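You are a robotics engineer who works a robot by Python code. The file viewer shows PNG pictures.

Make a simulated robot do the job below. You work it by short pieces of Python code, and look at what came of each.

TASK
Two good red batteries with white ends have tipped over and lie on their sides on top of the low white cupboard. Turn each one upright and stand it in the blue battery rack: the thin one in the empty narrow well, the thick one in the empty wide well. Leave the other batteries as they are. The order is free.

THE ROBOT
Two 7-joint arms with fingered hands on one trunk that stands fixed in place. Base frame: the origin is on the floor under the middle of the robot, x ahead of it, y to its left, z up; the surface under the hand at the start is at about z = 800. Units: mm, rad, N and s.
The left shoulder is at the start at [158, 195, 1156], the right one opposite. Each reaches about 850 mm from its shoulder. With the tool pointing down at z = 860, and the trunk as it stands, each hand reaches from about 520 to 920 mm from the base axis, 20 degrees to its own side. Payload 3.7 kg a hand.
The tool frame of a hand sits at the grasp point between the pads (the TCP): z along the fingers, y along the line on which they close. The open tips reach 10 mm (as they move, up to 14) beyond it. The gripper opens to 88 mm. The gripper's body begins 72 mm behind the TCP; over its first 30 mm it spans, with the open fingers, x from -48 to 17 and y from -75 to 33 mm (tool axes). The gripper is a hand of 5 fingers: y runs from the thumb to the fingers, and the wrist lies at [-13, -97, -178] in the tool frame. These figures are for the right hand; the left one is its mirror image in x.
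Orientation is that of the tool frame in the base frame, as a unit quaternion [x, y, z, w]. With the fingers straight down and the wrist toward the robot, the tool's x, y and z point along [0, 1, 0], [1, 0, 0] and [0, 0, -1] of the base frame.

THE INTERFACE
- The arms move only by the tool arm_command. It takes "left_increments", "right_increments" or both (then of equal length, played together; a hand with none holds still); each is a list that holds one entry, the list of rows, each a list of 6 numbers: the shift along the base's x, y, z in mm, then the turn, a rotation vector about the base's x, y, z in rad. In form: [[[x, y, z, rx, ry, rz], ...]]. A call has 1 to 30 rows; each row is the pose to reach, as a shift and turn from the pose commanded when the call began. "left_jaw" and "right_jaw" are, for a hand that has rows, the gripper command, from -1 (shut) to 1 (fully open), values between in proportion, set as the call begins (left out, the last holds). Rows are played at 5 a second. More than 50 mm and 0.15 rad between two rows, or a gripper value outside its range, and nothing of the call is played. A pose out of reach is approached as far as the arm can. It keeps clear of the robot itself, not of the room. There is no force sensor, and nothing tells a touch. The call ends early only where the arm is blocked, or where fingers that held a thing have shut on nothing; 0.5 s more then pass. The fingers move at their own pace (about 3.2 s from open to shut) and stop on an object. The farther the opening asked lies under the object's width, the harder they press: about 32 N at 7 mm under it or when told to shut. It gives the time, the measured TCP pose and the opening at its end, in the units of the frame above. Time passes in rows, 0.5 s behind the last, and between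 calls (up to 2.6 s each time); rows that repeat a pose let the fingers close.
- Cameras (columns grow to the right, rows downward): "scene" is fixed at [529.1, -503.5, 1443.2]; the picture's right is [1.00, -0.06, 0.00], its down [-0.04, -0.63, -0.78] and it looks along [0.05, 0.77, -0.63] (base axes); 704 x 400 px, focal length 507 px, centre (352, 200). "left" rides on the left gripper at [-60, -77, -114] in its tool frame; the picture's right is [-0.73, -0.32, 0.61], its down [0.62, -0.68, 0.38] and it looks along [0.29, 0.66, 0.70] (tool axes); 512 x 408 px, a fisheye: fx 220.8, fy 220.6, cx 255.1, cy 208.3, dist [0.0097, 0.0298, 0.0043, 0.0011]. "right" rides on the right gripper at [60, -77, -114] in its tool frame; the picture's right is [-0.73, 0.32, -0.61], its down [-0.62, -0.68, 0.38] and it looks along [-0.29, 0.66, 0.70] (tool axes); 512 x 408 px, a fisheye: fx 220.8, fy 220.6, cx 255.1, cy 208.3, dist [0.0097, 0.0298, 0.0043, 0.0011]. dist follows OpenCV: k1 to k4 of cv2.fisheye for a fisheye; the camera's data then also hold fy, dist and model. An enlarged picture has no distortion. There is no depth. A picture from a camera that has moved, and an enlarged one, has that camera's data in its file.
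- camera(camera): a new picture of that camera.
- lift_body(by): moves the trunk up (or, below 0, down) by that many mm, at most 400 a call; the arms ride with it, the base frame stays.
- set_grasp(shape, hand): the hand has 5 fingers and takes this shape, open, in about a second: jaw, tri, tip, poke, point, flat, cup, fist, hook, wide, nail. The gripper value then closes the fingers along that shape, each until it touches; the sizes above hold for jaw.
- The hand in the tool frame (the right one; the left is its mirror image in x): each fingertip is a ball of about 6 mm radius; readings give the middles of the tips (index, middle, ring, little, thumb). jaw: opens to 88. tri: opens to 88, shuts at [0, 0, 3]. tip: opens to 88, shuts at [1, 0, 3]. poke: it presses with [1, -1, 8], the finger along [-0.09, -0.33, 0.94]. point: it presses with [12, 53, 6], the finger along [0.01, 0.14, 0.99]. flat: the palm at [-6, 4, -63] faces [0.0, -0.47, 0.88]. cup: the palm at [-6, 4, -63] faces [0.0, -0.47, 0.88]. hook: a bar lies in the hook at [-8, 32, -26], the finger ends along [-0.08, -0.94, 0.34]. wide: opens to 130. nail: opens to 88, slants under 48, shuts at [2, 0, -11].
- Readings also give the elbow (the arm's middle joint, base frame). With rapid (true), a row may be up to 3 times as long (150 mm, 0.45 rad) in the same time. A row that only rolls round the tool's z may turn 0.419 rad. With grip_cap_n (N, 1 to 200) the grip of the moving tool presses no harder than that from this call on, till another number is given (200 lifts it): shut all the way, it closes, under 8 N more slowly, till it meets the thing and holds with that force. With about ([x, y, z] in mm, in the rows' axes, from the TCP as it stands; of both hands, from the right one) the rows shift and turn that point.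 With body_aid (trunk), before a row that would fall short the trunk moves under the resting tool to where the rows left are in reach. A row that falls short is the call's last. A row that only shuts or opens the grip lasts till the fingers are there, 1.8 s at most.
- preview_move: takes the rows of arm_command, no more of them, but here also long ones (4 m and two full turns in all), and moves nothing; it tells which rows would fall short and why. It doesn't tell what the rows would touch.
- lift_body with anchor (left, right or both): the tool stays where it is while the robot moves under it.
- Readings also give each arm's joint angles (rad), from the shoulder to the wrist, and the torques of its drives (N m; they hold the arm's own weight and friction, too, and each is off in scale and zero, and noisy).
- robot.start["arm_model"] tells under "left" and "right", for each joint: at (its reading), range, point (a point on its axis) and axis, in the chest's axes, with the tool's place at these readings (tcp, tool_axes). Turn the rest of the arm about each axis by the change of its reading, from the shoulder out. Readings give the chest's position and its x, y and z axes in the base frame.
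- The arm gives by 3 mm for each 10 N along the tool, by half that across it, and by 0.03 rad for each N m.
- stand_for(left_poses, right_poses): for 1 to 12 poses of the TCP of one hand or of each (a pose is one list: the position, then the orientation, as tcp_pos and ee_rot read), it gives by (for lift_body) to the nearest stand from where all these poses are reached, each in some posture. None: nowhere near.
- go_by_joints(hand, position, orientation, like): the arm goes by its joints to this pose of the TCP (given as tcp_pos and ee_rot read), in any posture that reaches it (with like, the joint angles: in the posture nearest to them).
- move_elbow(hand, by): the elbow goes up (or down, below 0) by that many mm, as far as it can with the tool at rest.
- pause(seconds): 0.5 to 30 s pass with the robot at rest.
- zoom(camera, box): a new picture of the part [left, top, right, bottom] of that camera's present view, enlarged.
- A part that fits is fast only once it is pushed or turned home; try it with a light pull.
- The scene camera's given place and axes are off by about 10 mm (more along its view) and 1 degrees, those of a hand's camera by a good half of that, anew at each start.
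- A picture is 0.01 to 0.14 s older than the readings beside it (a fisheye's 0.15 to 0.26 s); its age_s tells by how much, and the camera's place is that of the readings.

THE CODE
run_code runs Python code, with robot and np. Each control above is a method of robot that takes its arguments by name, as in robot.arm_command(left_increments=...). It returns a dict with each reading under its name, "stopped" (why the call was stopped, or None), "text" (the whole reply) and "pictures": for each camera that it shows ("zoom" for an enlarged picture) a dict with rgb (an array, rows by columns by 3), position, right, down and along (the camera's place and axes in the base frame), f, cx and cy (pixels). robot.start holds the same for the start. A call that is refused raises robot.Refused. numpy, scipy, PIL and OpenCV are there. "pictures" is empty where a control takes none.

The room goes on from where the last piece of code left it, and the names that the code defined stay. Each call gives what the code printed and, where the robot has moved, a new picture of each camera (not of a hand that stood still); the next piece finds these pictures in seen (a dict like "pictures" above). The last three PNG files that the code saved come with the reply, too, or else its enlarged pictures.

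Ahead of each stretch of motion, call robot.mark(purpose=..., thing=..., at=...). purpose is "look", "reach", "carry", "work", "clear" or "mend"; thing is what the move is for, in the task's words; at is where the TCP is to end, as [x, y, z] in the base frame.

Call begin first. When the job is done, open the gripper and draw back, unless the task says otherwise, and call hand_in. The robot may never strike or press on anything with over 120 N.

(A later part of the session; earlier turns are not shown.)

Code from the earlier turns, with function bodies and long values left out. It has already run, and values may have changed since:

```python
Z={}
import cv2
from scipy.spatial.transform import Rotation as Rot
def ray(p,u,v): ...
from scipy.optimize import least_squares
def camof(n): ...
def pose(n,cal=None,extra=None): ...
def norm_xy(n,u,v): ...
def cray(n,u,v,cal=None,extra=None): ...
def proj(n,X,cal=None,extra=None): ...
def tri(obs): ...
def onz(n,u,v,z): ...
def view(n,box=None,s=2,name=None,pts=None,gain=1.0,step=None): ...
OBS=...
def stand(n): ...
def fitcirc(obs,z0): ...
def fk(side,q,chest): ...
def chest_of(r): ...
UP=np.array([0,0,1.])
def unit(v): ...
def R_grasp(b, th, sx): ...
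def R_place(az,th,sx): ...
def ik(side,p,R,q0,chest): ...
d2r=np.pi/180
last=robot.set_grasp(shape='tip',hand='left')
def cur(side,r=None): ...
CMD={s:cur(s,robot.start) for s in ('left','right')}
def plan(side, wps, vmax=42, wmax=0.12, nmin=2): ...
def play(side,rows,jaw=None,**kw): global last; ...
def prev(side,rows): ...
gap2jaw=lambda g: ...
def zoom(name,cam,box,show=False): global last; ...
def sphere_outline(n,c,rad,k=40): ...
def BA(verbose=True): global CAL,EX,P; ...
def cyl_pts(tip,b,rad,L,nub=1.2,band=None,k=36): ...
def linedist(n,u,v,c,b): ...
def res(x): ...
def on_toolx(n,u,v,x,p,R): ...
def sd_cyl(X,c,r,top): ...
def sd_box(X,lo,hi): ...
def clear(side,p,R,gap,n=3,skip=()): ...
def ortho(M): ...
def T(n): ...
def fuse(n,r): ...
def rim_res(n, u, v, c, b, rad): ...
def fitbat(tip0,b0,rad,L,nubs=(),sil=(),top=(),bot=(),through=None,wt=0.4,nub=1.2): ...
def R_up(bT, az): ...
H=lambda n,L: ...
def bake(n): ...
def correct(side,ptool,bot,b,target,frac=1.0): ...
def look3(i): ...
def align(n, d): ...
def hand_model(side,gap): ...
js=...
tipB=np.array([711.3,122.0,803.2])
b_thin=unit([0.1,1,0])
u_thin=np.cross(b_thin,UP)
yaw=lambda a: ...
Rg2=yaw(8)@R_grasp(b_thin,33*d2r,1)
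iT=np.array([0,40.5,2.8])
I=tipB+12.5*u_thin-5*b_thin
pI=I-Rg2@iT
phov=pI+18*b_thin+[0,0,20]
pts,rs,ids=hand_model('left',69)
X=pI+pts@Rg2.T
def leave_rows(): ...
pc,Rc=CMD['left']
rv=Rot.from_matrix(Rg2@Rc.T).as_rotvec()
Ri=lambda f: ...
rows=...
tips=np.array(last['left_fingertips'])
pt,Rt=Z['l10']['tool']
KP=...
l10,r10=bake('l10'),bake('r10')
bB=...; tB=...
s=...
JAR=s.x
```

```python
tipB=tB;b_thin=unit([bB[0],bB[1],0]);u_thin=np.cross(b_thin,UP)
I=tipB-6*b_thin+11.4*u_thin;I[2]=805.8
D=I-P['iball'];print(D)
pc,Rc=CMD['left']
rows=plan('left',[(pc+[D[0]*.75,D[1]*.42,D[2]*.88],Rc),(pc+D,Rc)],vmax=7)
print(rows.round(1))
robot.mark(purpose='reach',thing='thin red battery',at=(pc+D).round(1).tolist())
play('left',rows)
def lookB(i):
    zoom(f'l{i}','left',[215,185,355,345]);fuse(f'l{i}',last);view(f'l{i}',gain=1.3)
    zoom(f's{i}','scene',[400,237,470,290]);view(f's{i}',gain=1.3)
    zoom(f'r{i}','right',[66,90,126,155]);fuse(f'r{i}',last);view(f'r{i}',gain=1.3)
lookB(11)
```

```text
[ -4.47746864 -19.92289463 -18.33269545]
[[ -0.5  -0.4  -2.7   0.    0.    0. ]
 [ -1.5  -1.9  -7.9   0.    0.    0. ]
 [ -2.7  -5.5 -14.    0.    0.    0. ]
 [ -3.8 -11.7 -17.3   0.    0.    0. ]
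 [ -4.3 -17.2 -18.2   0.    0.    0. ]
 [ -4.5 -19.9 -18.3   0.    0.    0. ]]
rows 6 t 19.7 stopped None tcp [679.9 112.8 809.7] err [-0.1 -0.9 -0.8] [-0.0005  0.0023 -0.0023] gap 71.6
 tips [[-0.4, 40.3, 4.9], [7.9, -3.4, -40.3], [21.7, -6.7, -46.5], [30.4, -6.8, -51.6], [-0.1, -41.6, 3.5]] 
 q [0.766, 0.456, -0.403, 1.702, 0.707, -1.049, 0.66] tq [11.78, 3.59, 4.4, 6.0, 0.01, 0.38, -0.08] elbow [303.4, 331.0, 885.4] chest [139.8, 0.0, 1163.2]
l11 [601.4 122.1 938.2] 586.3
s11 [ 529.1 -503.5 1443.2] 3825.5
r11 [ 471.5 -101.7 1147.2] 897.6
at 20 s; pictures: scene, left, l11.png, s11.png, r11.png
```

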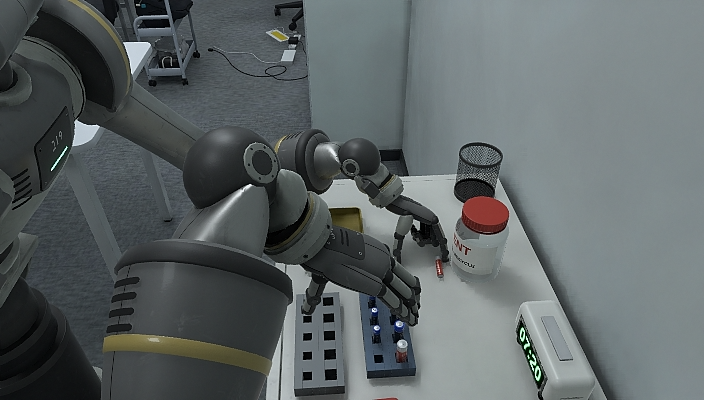

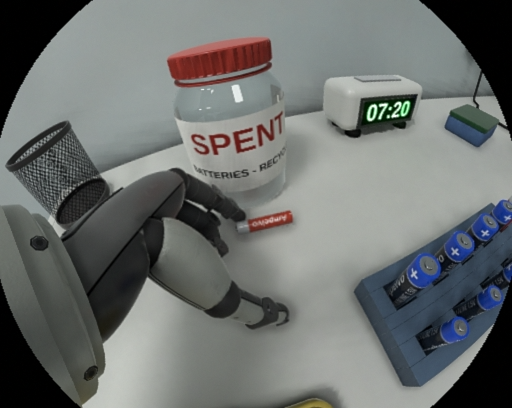

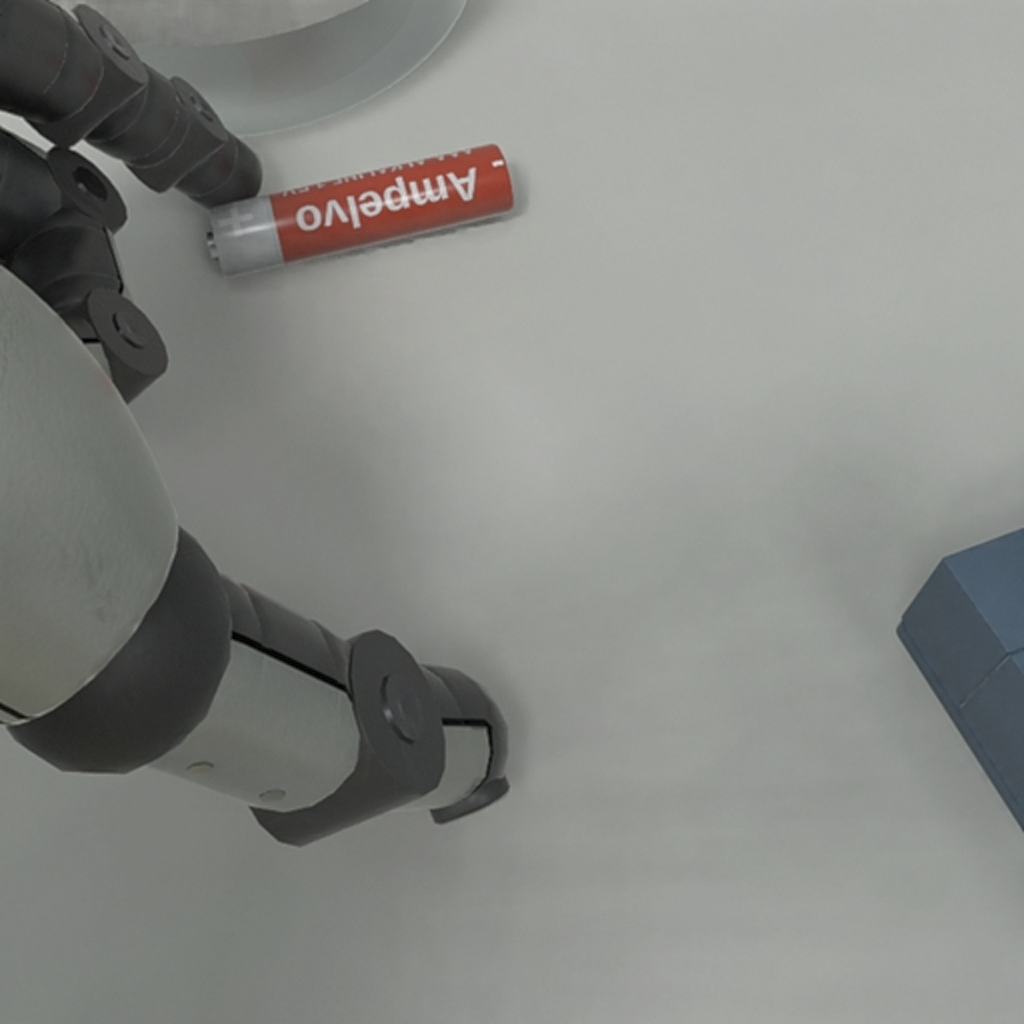

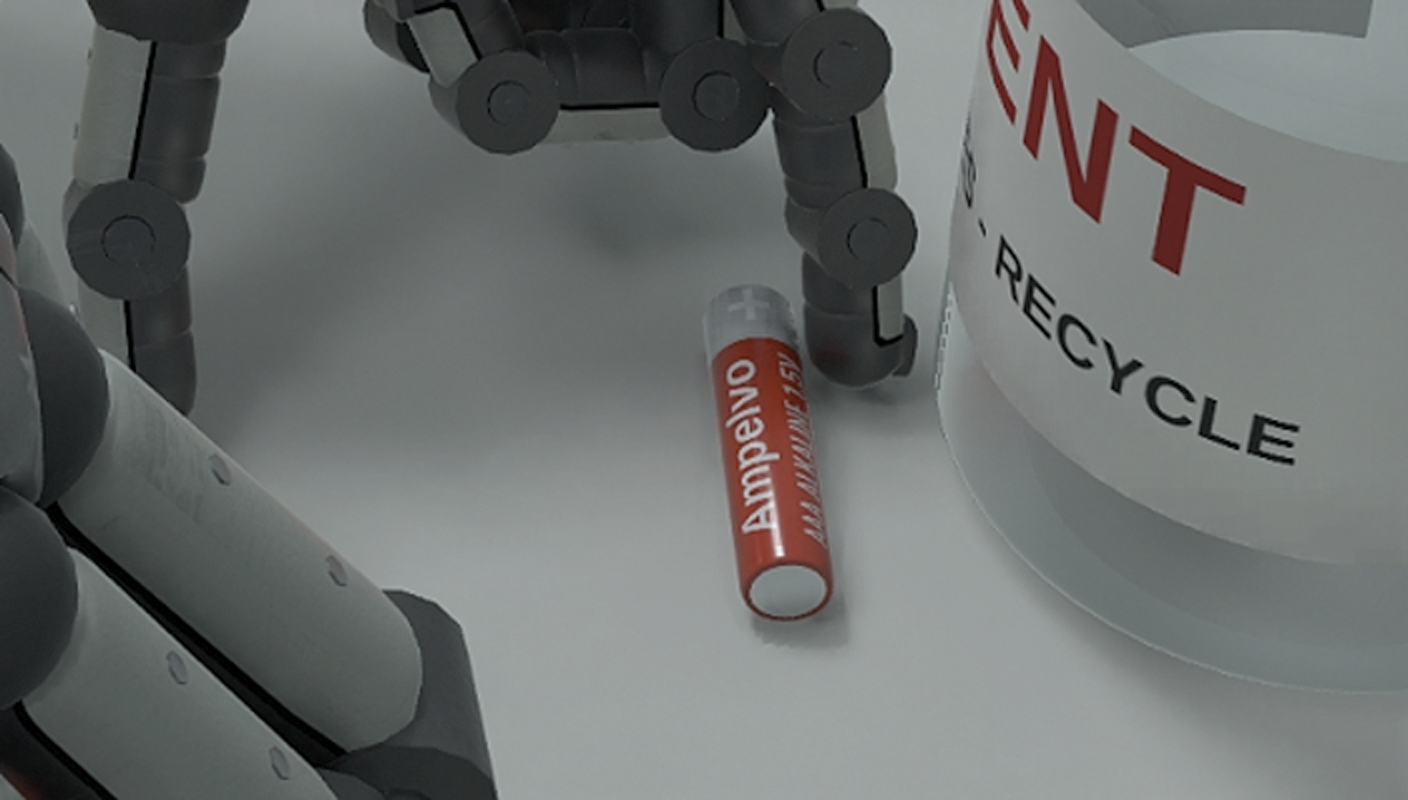

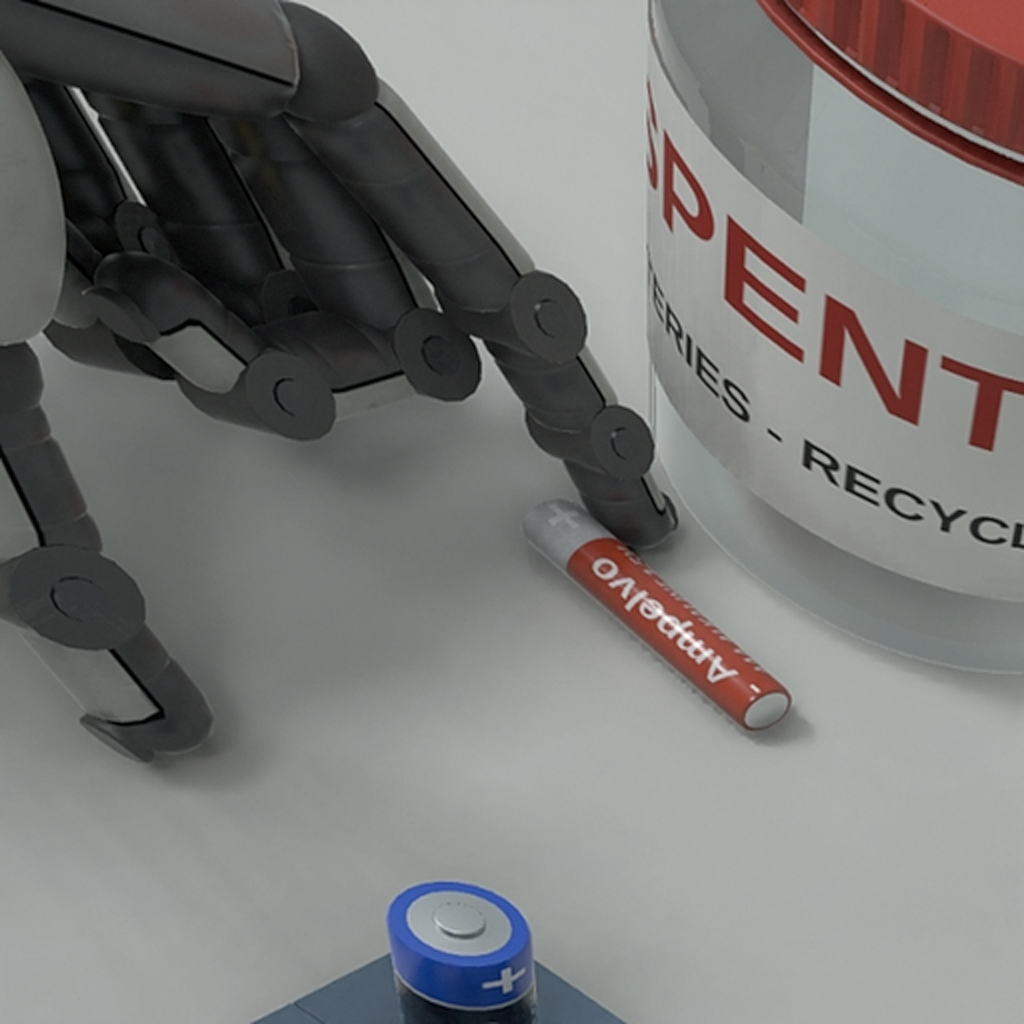

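```python
print(tri(H('l11',[(225,176)])+H('r11',[(631,507)])+H('s11',[(856,336)])),tri(H('l11',[(201,107)])+H('r11',[(625,442)])+H('s11',[(868,238)])))
robot.mark(purpose='work',thing='thin red battery',at=CMD['left'][0].round(1).tolist())
play('left',[[0,0,0,0,0,0]],jaw=gap2jaw(42))
lookB(12)
```

```text
(array([719.7, 113. , 806.6]), [0.5, 1.1, 0.7]) (array([719.7, 113.7, 821.7]), [0.6, 1.2, 0.7])
rows 1 t 21.3 stopped stopped in row 1 (left hand): the held thing left the tool; the commanded pose is now the measured one tcp [680.  113.2 809.7] err [-0.  -0.5 -0.8] [ 0.0009  0.001  -0.0019] gap 33.8
 tips [[-0.8, 24.3, 3.7], [6.6, -3.3, -40.2], [21.7, -6.7, -46.5], [31.5, -6.7, -52.5], [-0.1, -22.9, 2.2]] 
 q [0.766, 0.456, -0.403, 1.7, 0.707, -1.049, 0.66] tq [11.39, 3.2, 4.41, 6.02, 0.1, 0.46, -0.15] elbow [303.4, 331.0, 885.4] chest [139.8, 0.1, 1163.2]
l12 [601.4 122.5 938.2] 586.3
s12 [ 529.1 -503.5 1443.2] 3825.5
r12 [ 471.5 -101.6 1147.2] 897.6
at 21 s; pictures: scene, left, l12.png, s12.png, r12.png
```

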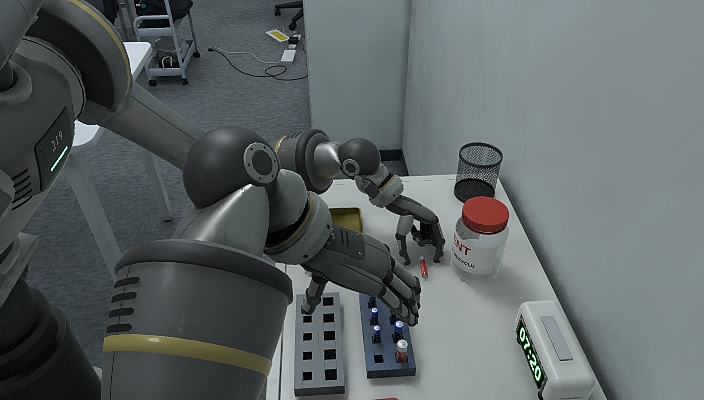

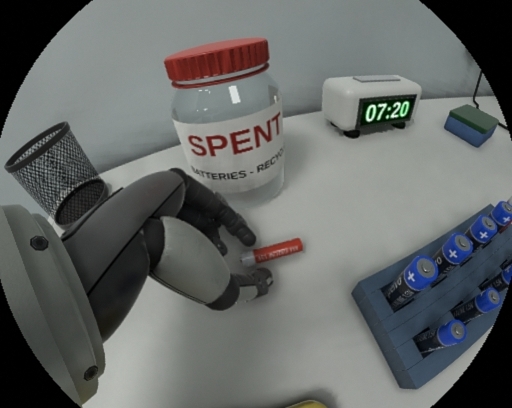

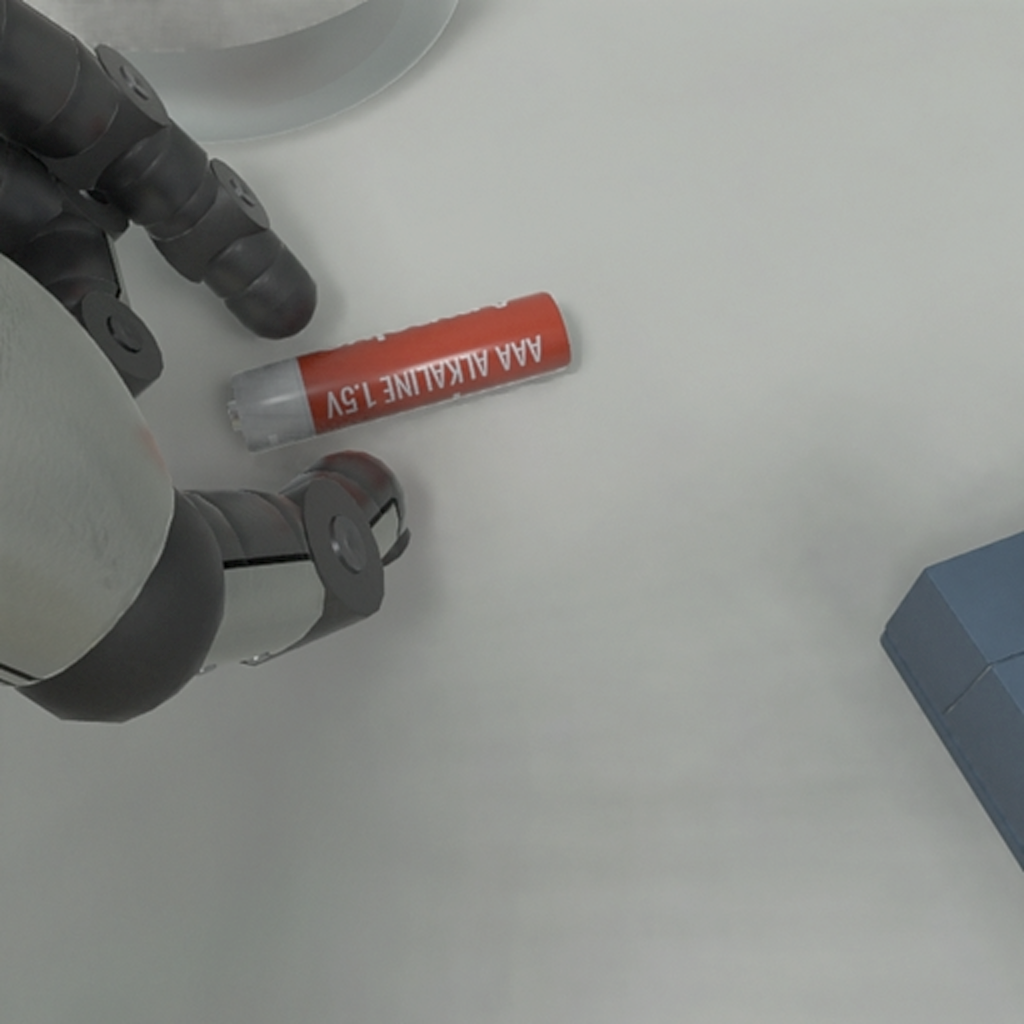

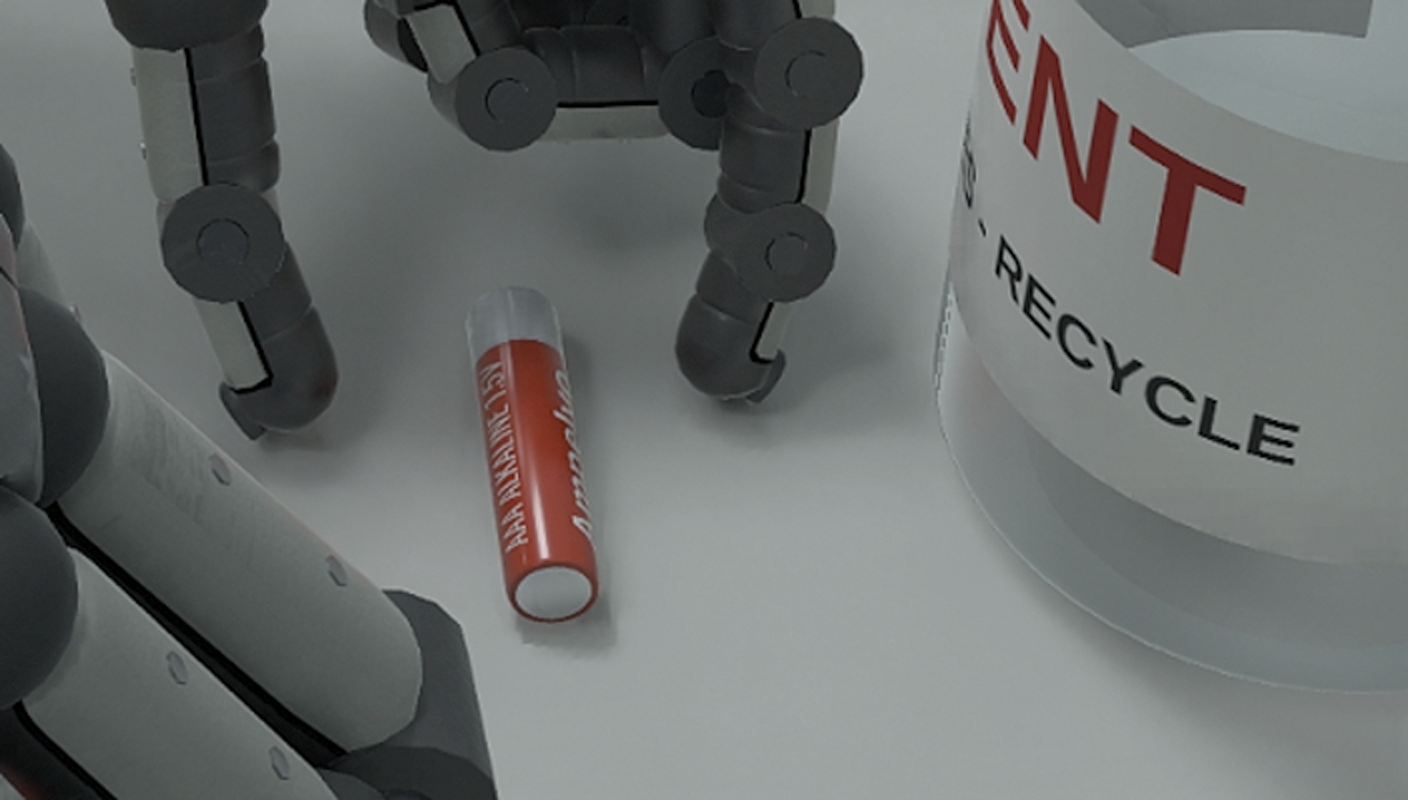

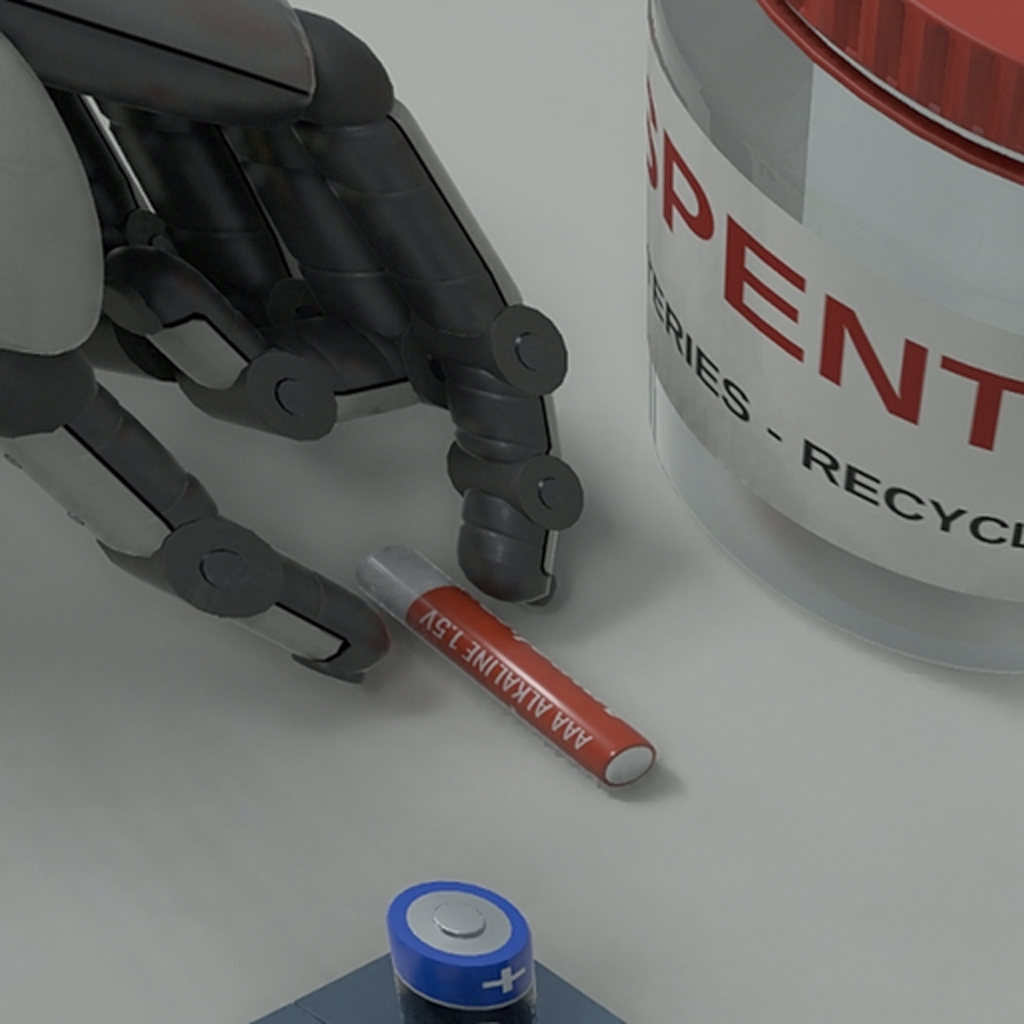

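```python
CMD['left']=Z['l12']['tool']
zoom('s12b','scene',[400,237,470,290])
d=np.abs(cv2.GaussianBlur(Z['s12b']['rgb'].astype(float)-Z['s12']['rgb'],(0,0),1.5));print('change',d.max())
r12=align('r12',{'b1':(460,917)})
m,e=tri(H('s12',[(554,593)])+H(r12,[(629,766)]));print(m,e)
ib=tri(H('l12',[(275,296)])+H(r12,[(503,559)])+H('s12',[(727,349)]));tb=tri(H('l12',[(355,504)])+H(r12,[(346,636)])+H('s12',[(284,376)]));print(ib,tb)
pt,Rt=Z['l12']['tool'];tips=np.array(last['left_fingertips']);print(pt,pt+tips[[0,4]]@Rt.T)
tB,bB=fitbat(tipB-[27,0,0],b_thin,5.05,44.3,nubs=H('l12',[(232,417)]),sil=H('s12',[(476,368),(507,588),(563,352),(597,575)])+H(r12,[(453,585),(651,745),(408,622),(607,783)])+H('l12',[(297,357),(545,292),(317,434),(566,367)]),bot=H('s12',[(553,624),(551,563)])+H('l12',[(567,330)]),through=m)
print(tB,bB)
mid=(ib[0]+tb[0])/2;print('mid',mid,(tB-mid)@bB,np.cross(bB,UP)@(tB-mid),Rt[:,1])
view('s12b',gain=1.3,s=1)
```

```text
s12b [ 529.1 -503.5 1443.2] 3825.5
change 1.692369996834401
r12 nudge [ 0.055 -0.259 -0.024  0.     0.     0.   ] rms 0.06
[679.1  78.3 803.6] [0.2, 0.2]
(array([701. , 114.1, 802.8]), [3.2, 4.3, 5.0]) (array([658.9, 109.2, 811.7]), [3.3, 3.8, 6.1])
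[679.23860218 113.53138461 809.72081502] [[703.62100501 111.78059864 807.02764203]
 [656.40265001 111.37883265 807.94717221]]
fit res [-0.07 -0.05 -0.04 -0.03 -0.1   0.05  0.08 -0.56 -0.36 -0.3  -0.22  0.18 -0.03 -0.08  0.02 -0.1   0.1   0.23 -0.21  0.02 -0.02]
[682.33181516 122.02262847 803.28144336] [ 0.07480237  0.99700901 -0.01943269]
mid [679.95 111.65 807.25] 10.59688925403135 1.5987939648783225 [ 0.9992697   0.03820137 -0.00084883]
at 21 s; pictures: s12b.png
```

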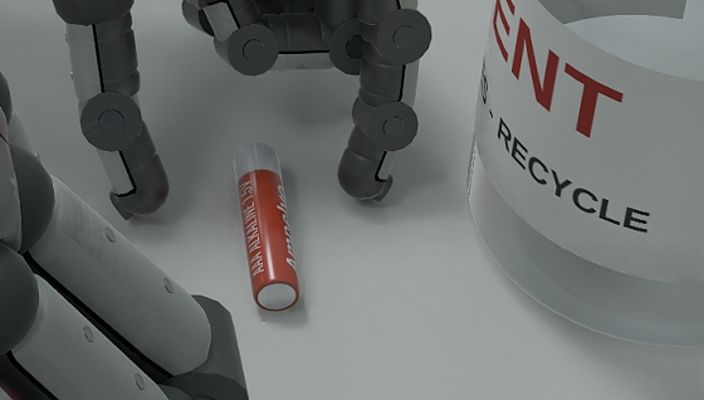

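```python
zoom('l13','left',[225,215,315,305]);print(Z['l13']['position']);fuse('l13',last);view('l13',gain=1.4)
zoom('s13','scene',[395,245,455,280]);view('s13',gain=1.5)
zoom('r13','right',[72,108,112,148]);fuse('r13',last);view('r13',gain=1.4)
```

```text
l13 [601.4 122.5 938.2] 1140.8
[601.4 122.5 938.2]
s13 [ 529.1 -503.5 1443.2] 5792.9
r13 [ 471.5 -101.6 1147.2] 1368.3
at 21 s; pictures: l13.png, s13.png, r13.png
```

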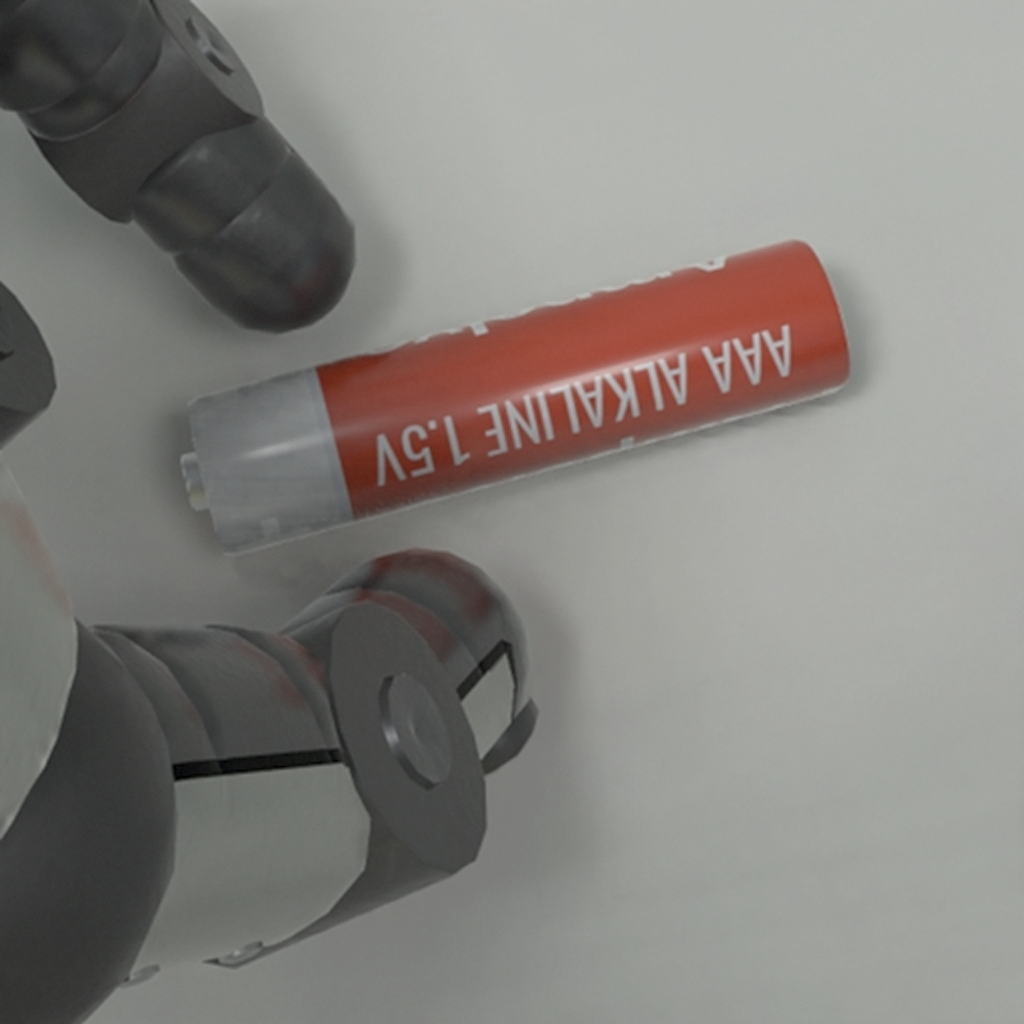

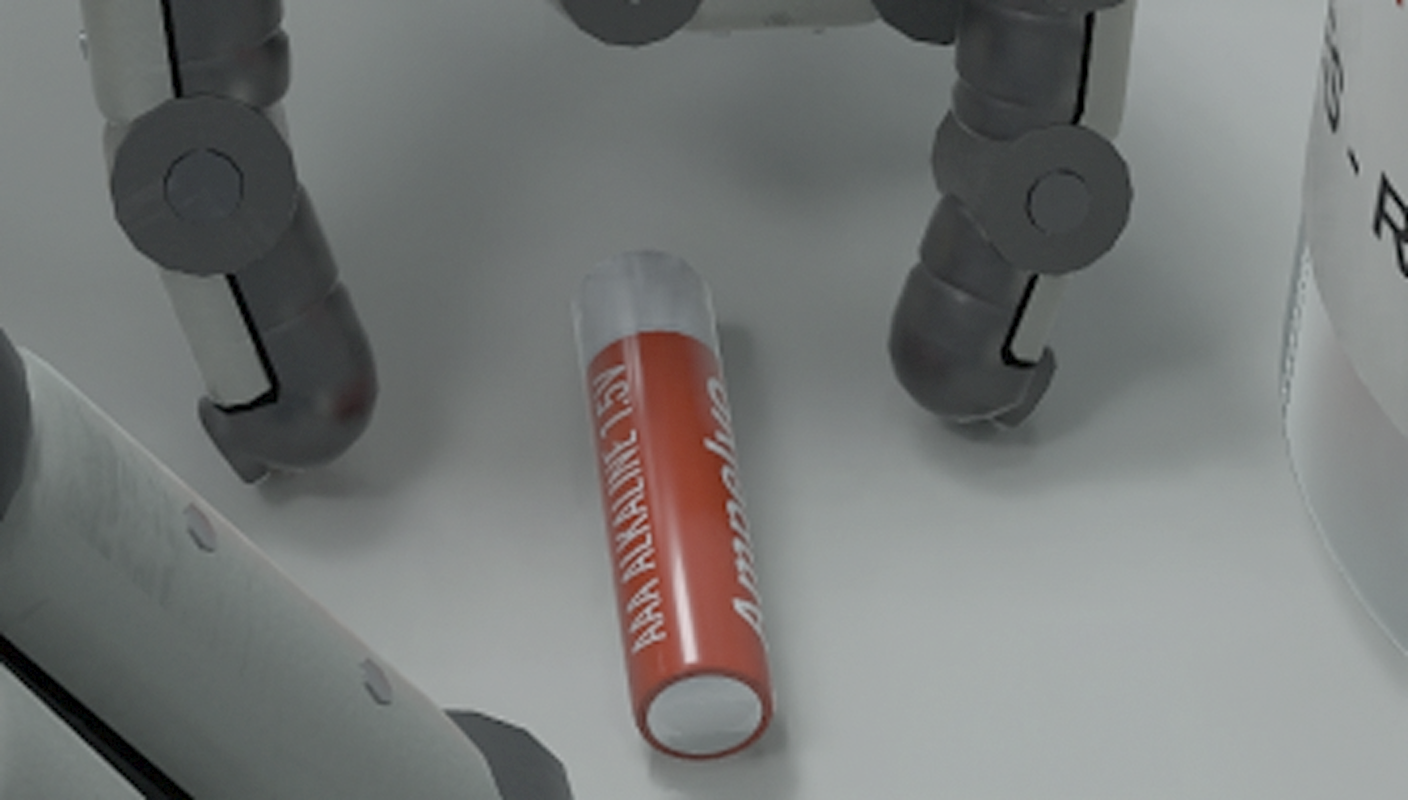

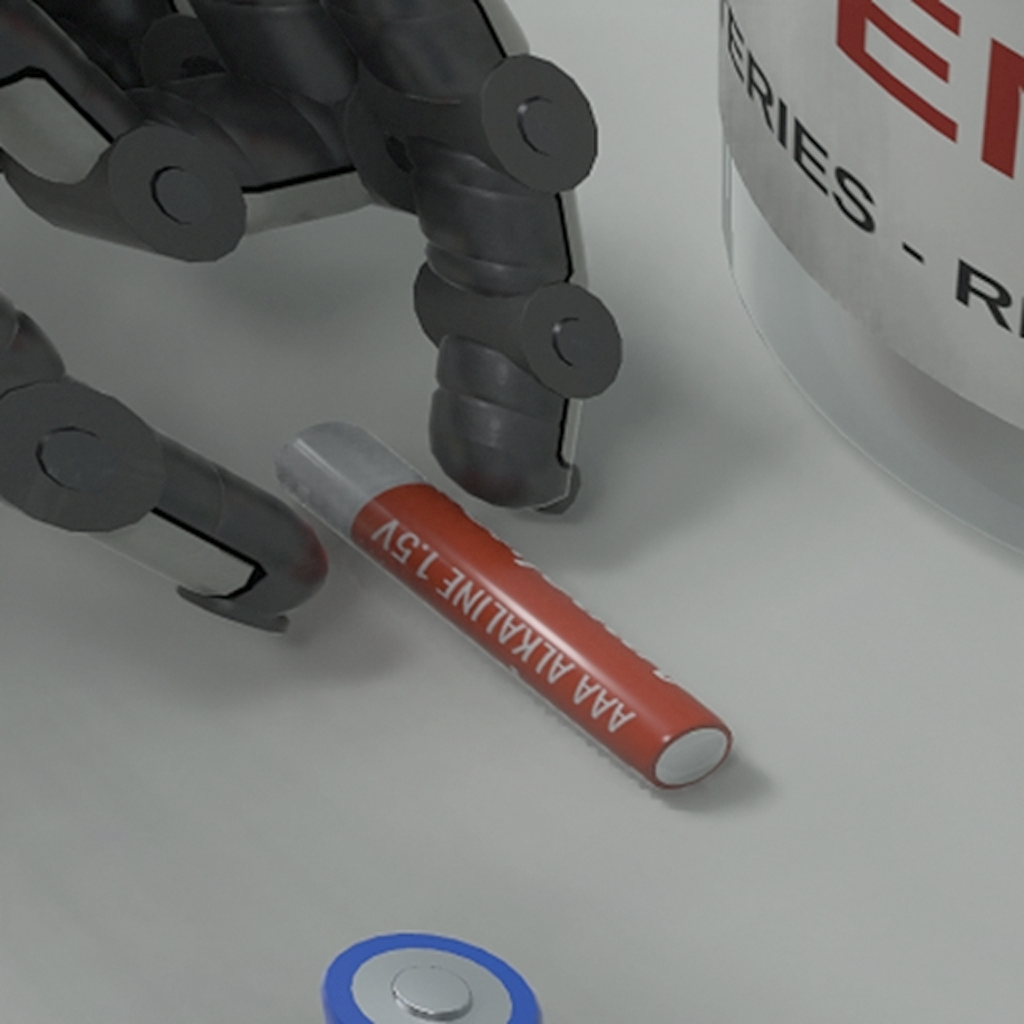

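```python
r13=align('r13',{'b1':(432,991)})
ib=tri(H('l13',[(275,252)])+H(r13,[(502,441)]));tb=tri(H('l13',[(424,654)])+H(r13,[(256,552)]));print(ib,tb)
print(onz('s13',484,171,ib[0][2]),onz('s13',146,192,tb[0][2]))
zb=803.2
m1=onz('s13',352,357.5,zb);m2=onz(r13,346,378,zb);print(m1,m2)
a1=onz('l13',106,237,zb);a2=onz('l13',410,158,zb);print(a1,a2,unit(a1-a2))
c1=onz('s13',325,178,zb);print(unit(c1-m1))
b_thin=unit([0.078,1,0]);tipB=np.array([682.5,122.0,803.2])
mid=(ib[0]+tb[0])/2;print('vision-vs-reading',mid-(pt+Rt@np.array([-.4,-.5,3.2])))
Rg3=R_grasp(b_thin,33*d2r,1)@Rot.from_rotvec([-3.0*d2r,0,0]).as_matrix()
GT=np.array([-0.5,-1.2,3.1])
G=tipB-8.5*b_thin;G[2]=805.7
pg=G-Rg3@GT;print(pg,pg-pt,Rot.from_matrix(Rg3@Rt.T).as_rotvec(),clear('left',pg,Rg3,30))
print(pg+np.array([[-.8,24.3,3.7],[0,-22.9,2.2],[-.8,9.6,4],[-.7,-12.2,2]])@Rg3.T)
```

```text
r13 nudge [ 0.124 -0.404  0.     0.001  0.     0.001] rms 0.06
(array([693.3, 112. , 810.2]), [0.1, 0.1]) (array([664.1, 111.3, 808.9]), [1.1, 1.1])
[704.2 108.4 810.2] [653.  109.3 808.9]
[679.3  78.9 803.2] [679.8  78.7 803.2]
[682.5 120.5 803.2] [679.3  77.8 803.2] [0.07473189 0.99720366 0.        ]
[0.06796239 0.99768788 0.        ]
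vision-vs-reading [-0.11608488  0.20983423  2.29865515]
[683.03836813 115.57829578 808.07666735] [ 3.79976595  2.04691117 -1.64414767] [-0.00280476 -0.04475497 -0.08755786] [(13.4, 'jar', 'index'), (51.8, 'rack', 'thumb'), (54.8, 'tray', 'wrist')]
[[707.26983493 111.69150789 806.48014096]
 [660.20998334 115.50398266 805.22897957]
 [692.60481489 112.25143155 805.58366299]
 [670.8390505  114.50109317 806.24738224]]
at 21 s; pictures: none, as the robot has not moved
```

```python
G[2]=805.1;pg=G-Rg3@GT
rows=plan('left',[(pg,Rg3)],vmax=6,wmax=0.07)
rows=np.r_[rows,[rows[-1]]*4]
robot.mark(purpose='reach',thing='thin red battery',at=pg.round(1).tolist())
play('left',rows,jaw=-1,grip_cap_n=9)
def lookC(i):
    zoom(f'l{i}','left',[225,215,315,305]);fuse(f'l{i}',last);view(f'l{i}',gain=1.4)
    zoom(f's{i}','scene',[395,245,455,280]);view(f's{i}',gain=1.5)
    zoom(f'r{i}','right',[72,108,112,148]);fuse(f'r{i}',last);view(f'r{i}',gain=1.4)
lookC(14)
```

```text
rows 7 t 23.3 stopped None tcp [683.3 117.2 810.3] err [0.3 1.6 2.8] [-0.0023  0.0007  0.003 ] gap 2.5
 tips [[-3.8, 3.6, 4.0], [6.6, -3.0, -41.6], [20.4, -5.6, -47.8], [31.2, -7.3, -52.3], [-2.6, -11.9, 2.7]] 
 q [0.78, 0.478, -0.41, 1.658, 0.815, -0.988, 0.522] tq [10.3, 3.67, 3.9, 5.02, -0.12, 0.28, -0.27] elbow [301.5, 335.7, 890.5] chest [139.5, 0.1, 1163.2]
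l14 [602.1 133.4 933.3] 1140.8
s14 [ 529.1 -503.5 1443.2] 5792.9
r14 [ 471.3 -101.7 1147.2] 1368.3
at 23 s; pictures: scene, left, l14.png, s14.png, r14.png
```

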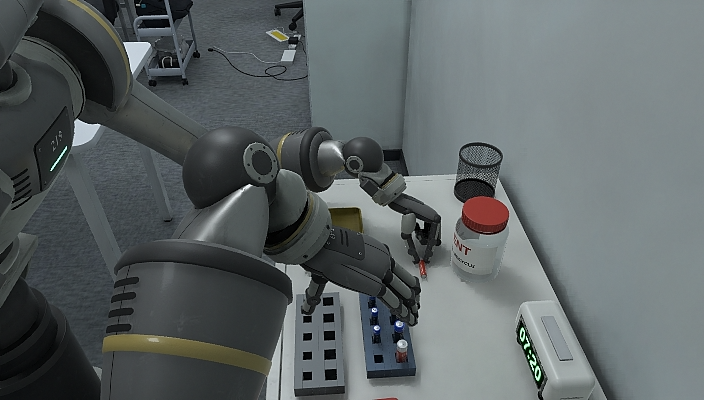

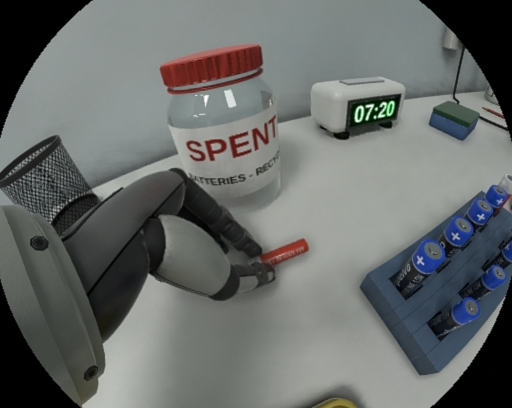

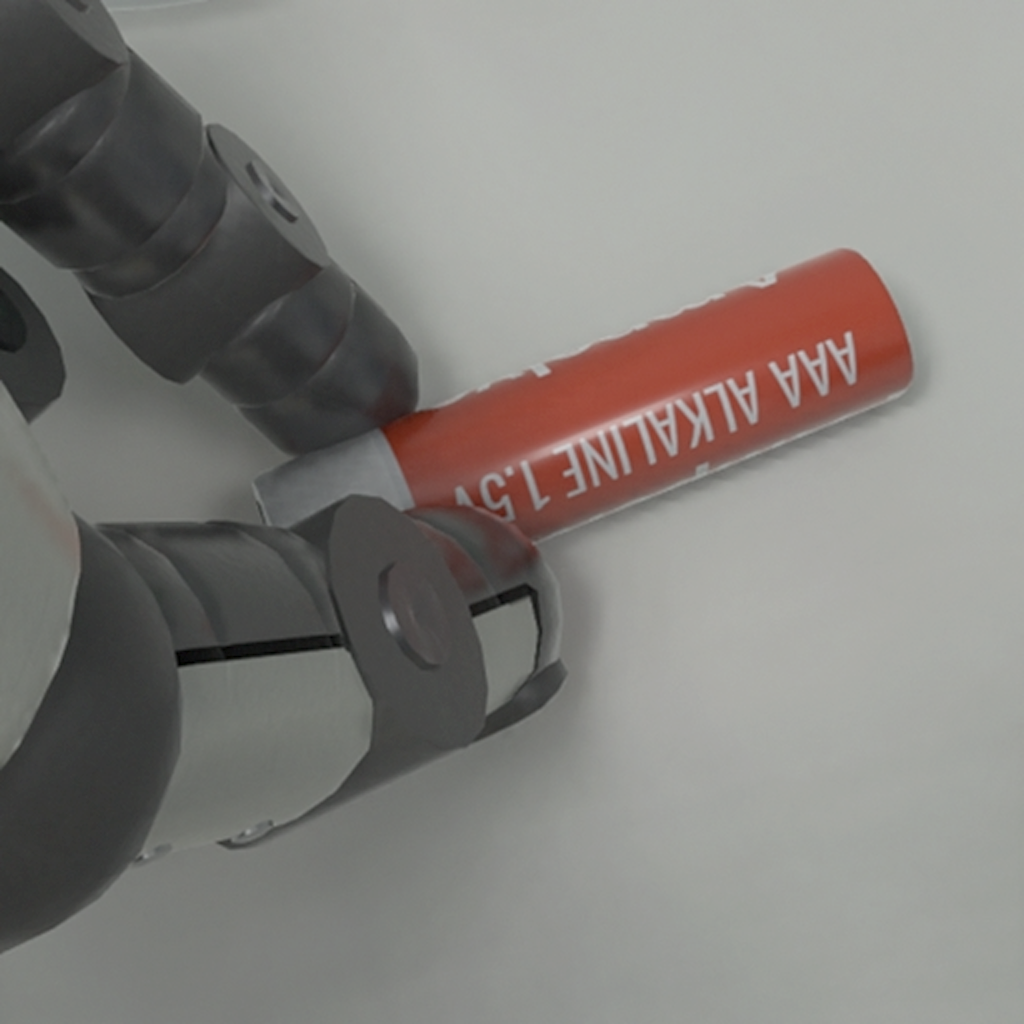

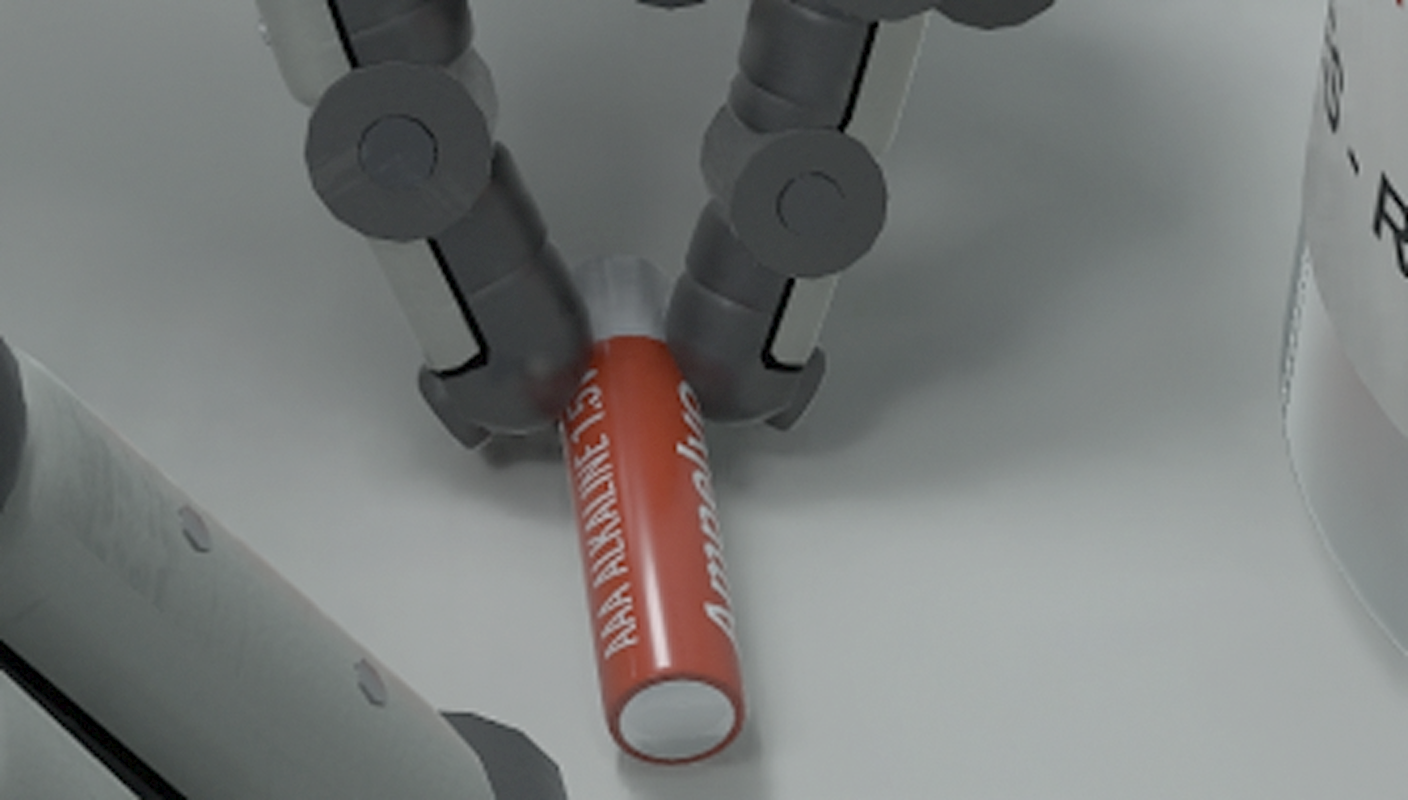

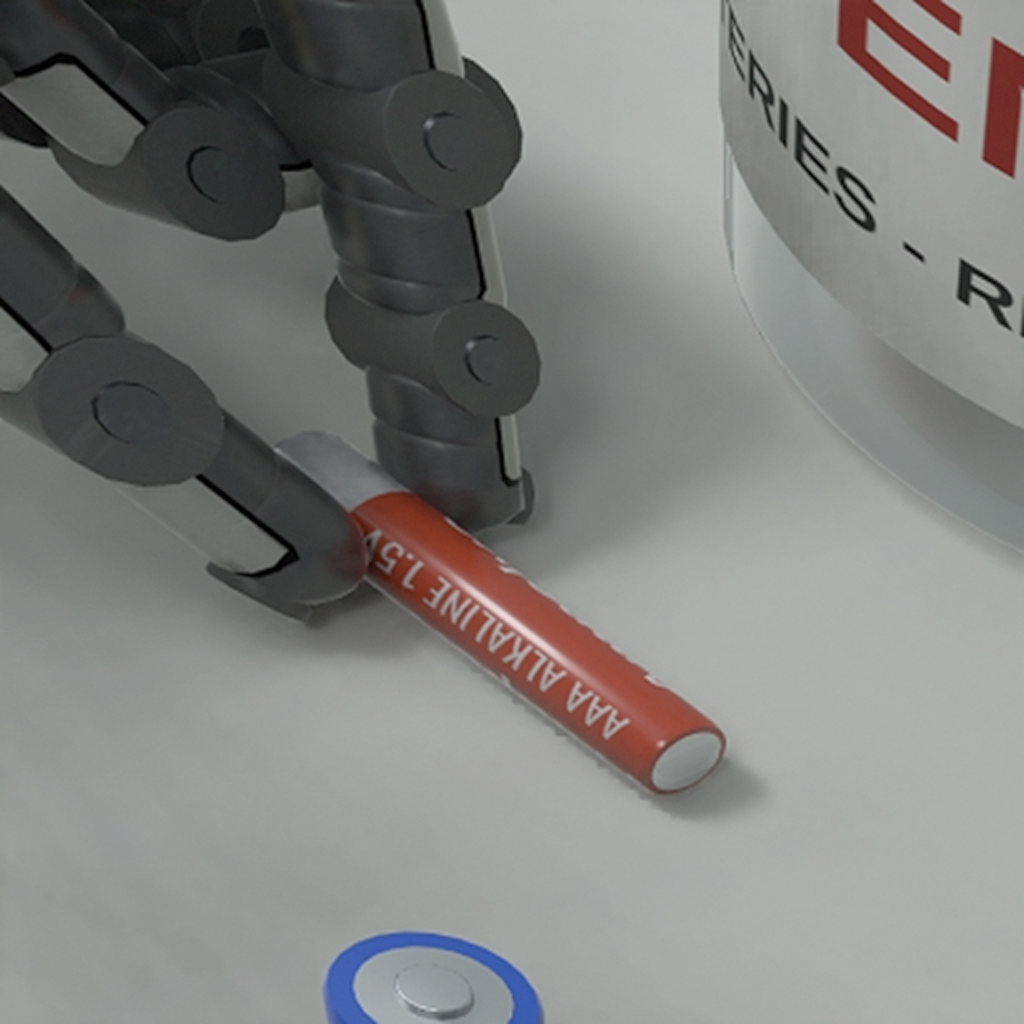

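```python
r14=align('r14',{'b1':(434,989)})
print('minus',tri(H('s14',[(677,720)])+H(r14,[(687,761)])))
print('iDIP',tri(H('s14',[(811,204)])+H(r14,[(488,359)])+H('l14',[(271,189)])))
print('tIP',tri(H('s14',[(397,152)])+H(r14,[(131,412)])+H('l14',[(414,615)])))
print('iball',tri(H('s14',[(738,344)])+H(r14,[(449,461)])+H('l14',[(334,374)])))
print('tball',tri(H('s14',[(510,351)])+H(r14,[(296,539)])+H('l14',[(458,610)])))
print('tnail',tri(H('s14',[(475,447)])+H(r14,[(308,617)])+H('l14',[(566,672)])))
print('inail',tri(H('s14',[(780,430)])+H(r14,[(520,523)])))
pt,Rt=Z['l14']['tool'];tips=np.array(last['left_fingertips']);print(pt,pt+tips[[0,4]]@Rt.T)
print('letter K',tri(H('s14',[(607,518)])+H(r14,[(507,651)])+H('l14',[(688,428)])))
zoom('s14h','scene',[385,195,465,280]);view('s14h',gain=1.5)
zoom('r14h','right',[25,60,115,150]);view('r14h',gain=1.5)
```

```text
r14 nudge [ 0.094 -0.39  -0.025  0.001  0.     0.001] rms 0.06
minus (array([676.9,  76.7, 805.7]), [0.3, 0.3])
iDIP (array([693.3, 113.9, 820.7]), [1.1, 0.6, 1.0])
tIP (array([661.3, 118. , 823.9]), [0.2, 0.2, 0.0])
iball (array([688.6, 113.9, 806.6]), [0.9, 0.6, 0.3])
tball (array([670.2, 113.2, 806.3]), [0.5, 0.5, 0.5])
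tnail (array([666.5, 108.4, 801.4]), [0.9, 0.1, 0.9])
inail (array([690.5, 107.9, 802.7]), [0.3, 0.3])
[683.52990759 117.29337326 809.36543366] [[686.9268374  111.75947607 808.25329619]
 [671.51989596 114.19806154 808.00945949]]
letter K (array([674.5,  94.8, 807. ]), [0.6, 0.7, 0.1])
s14h [ 529.1 -503.5 1443.2] 2385.3
r14h [ 471.3 -101.7 1147.2] 279.2
at 23 s; pictures: s14h.png, r14h.png
```

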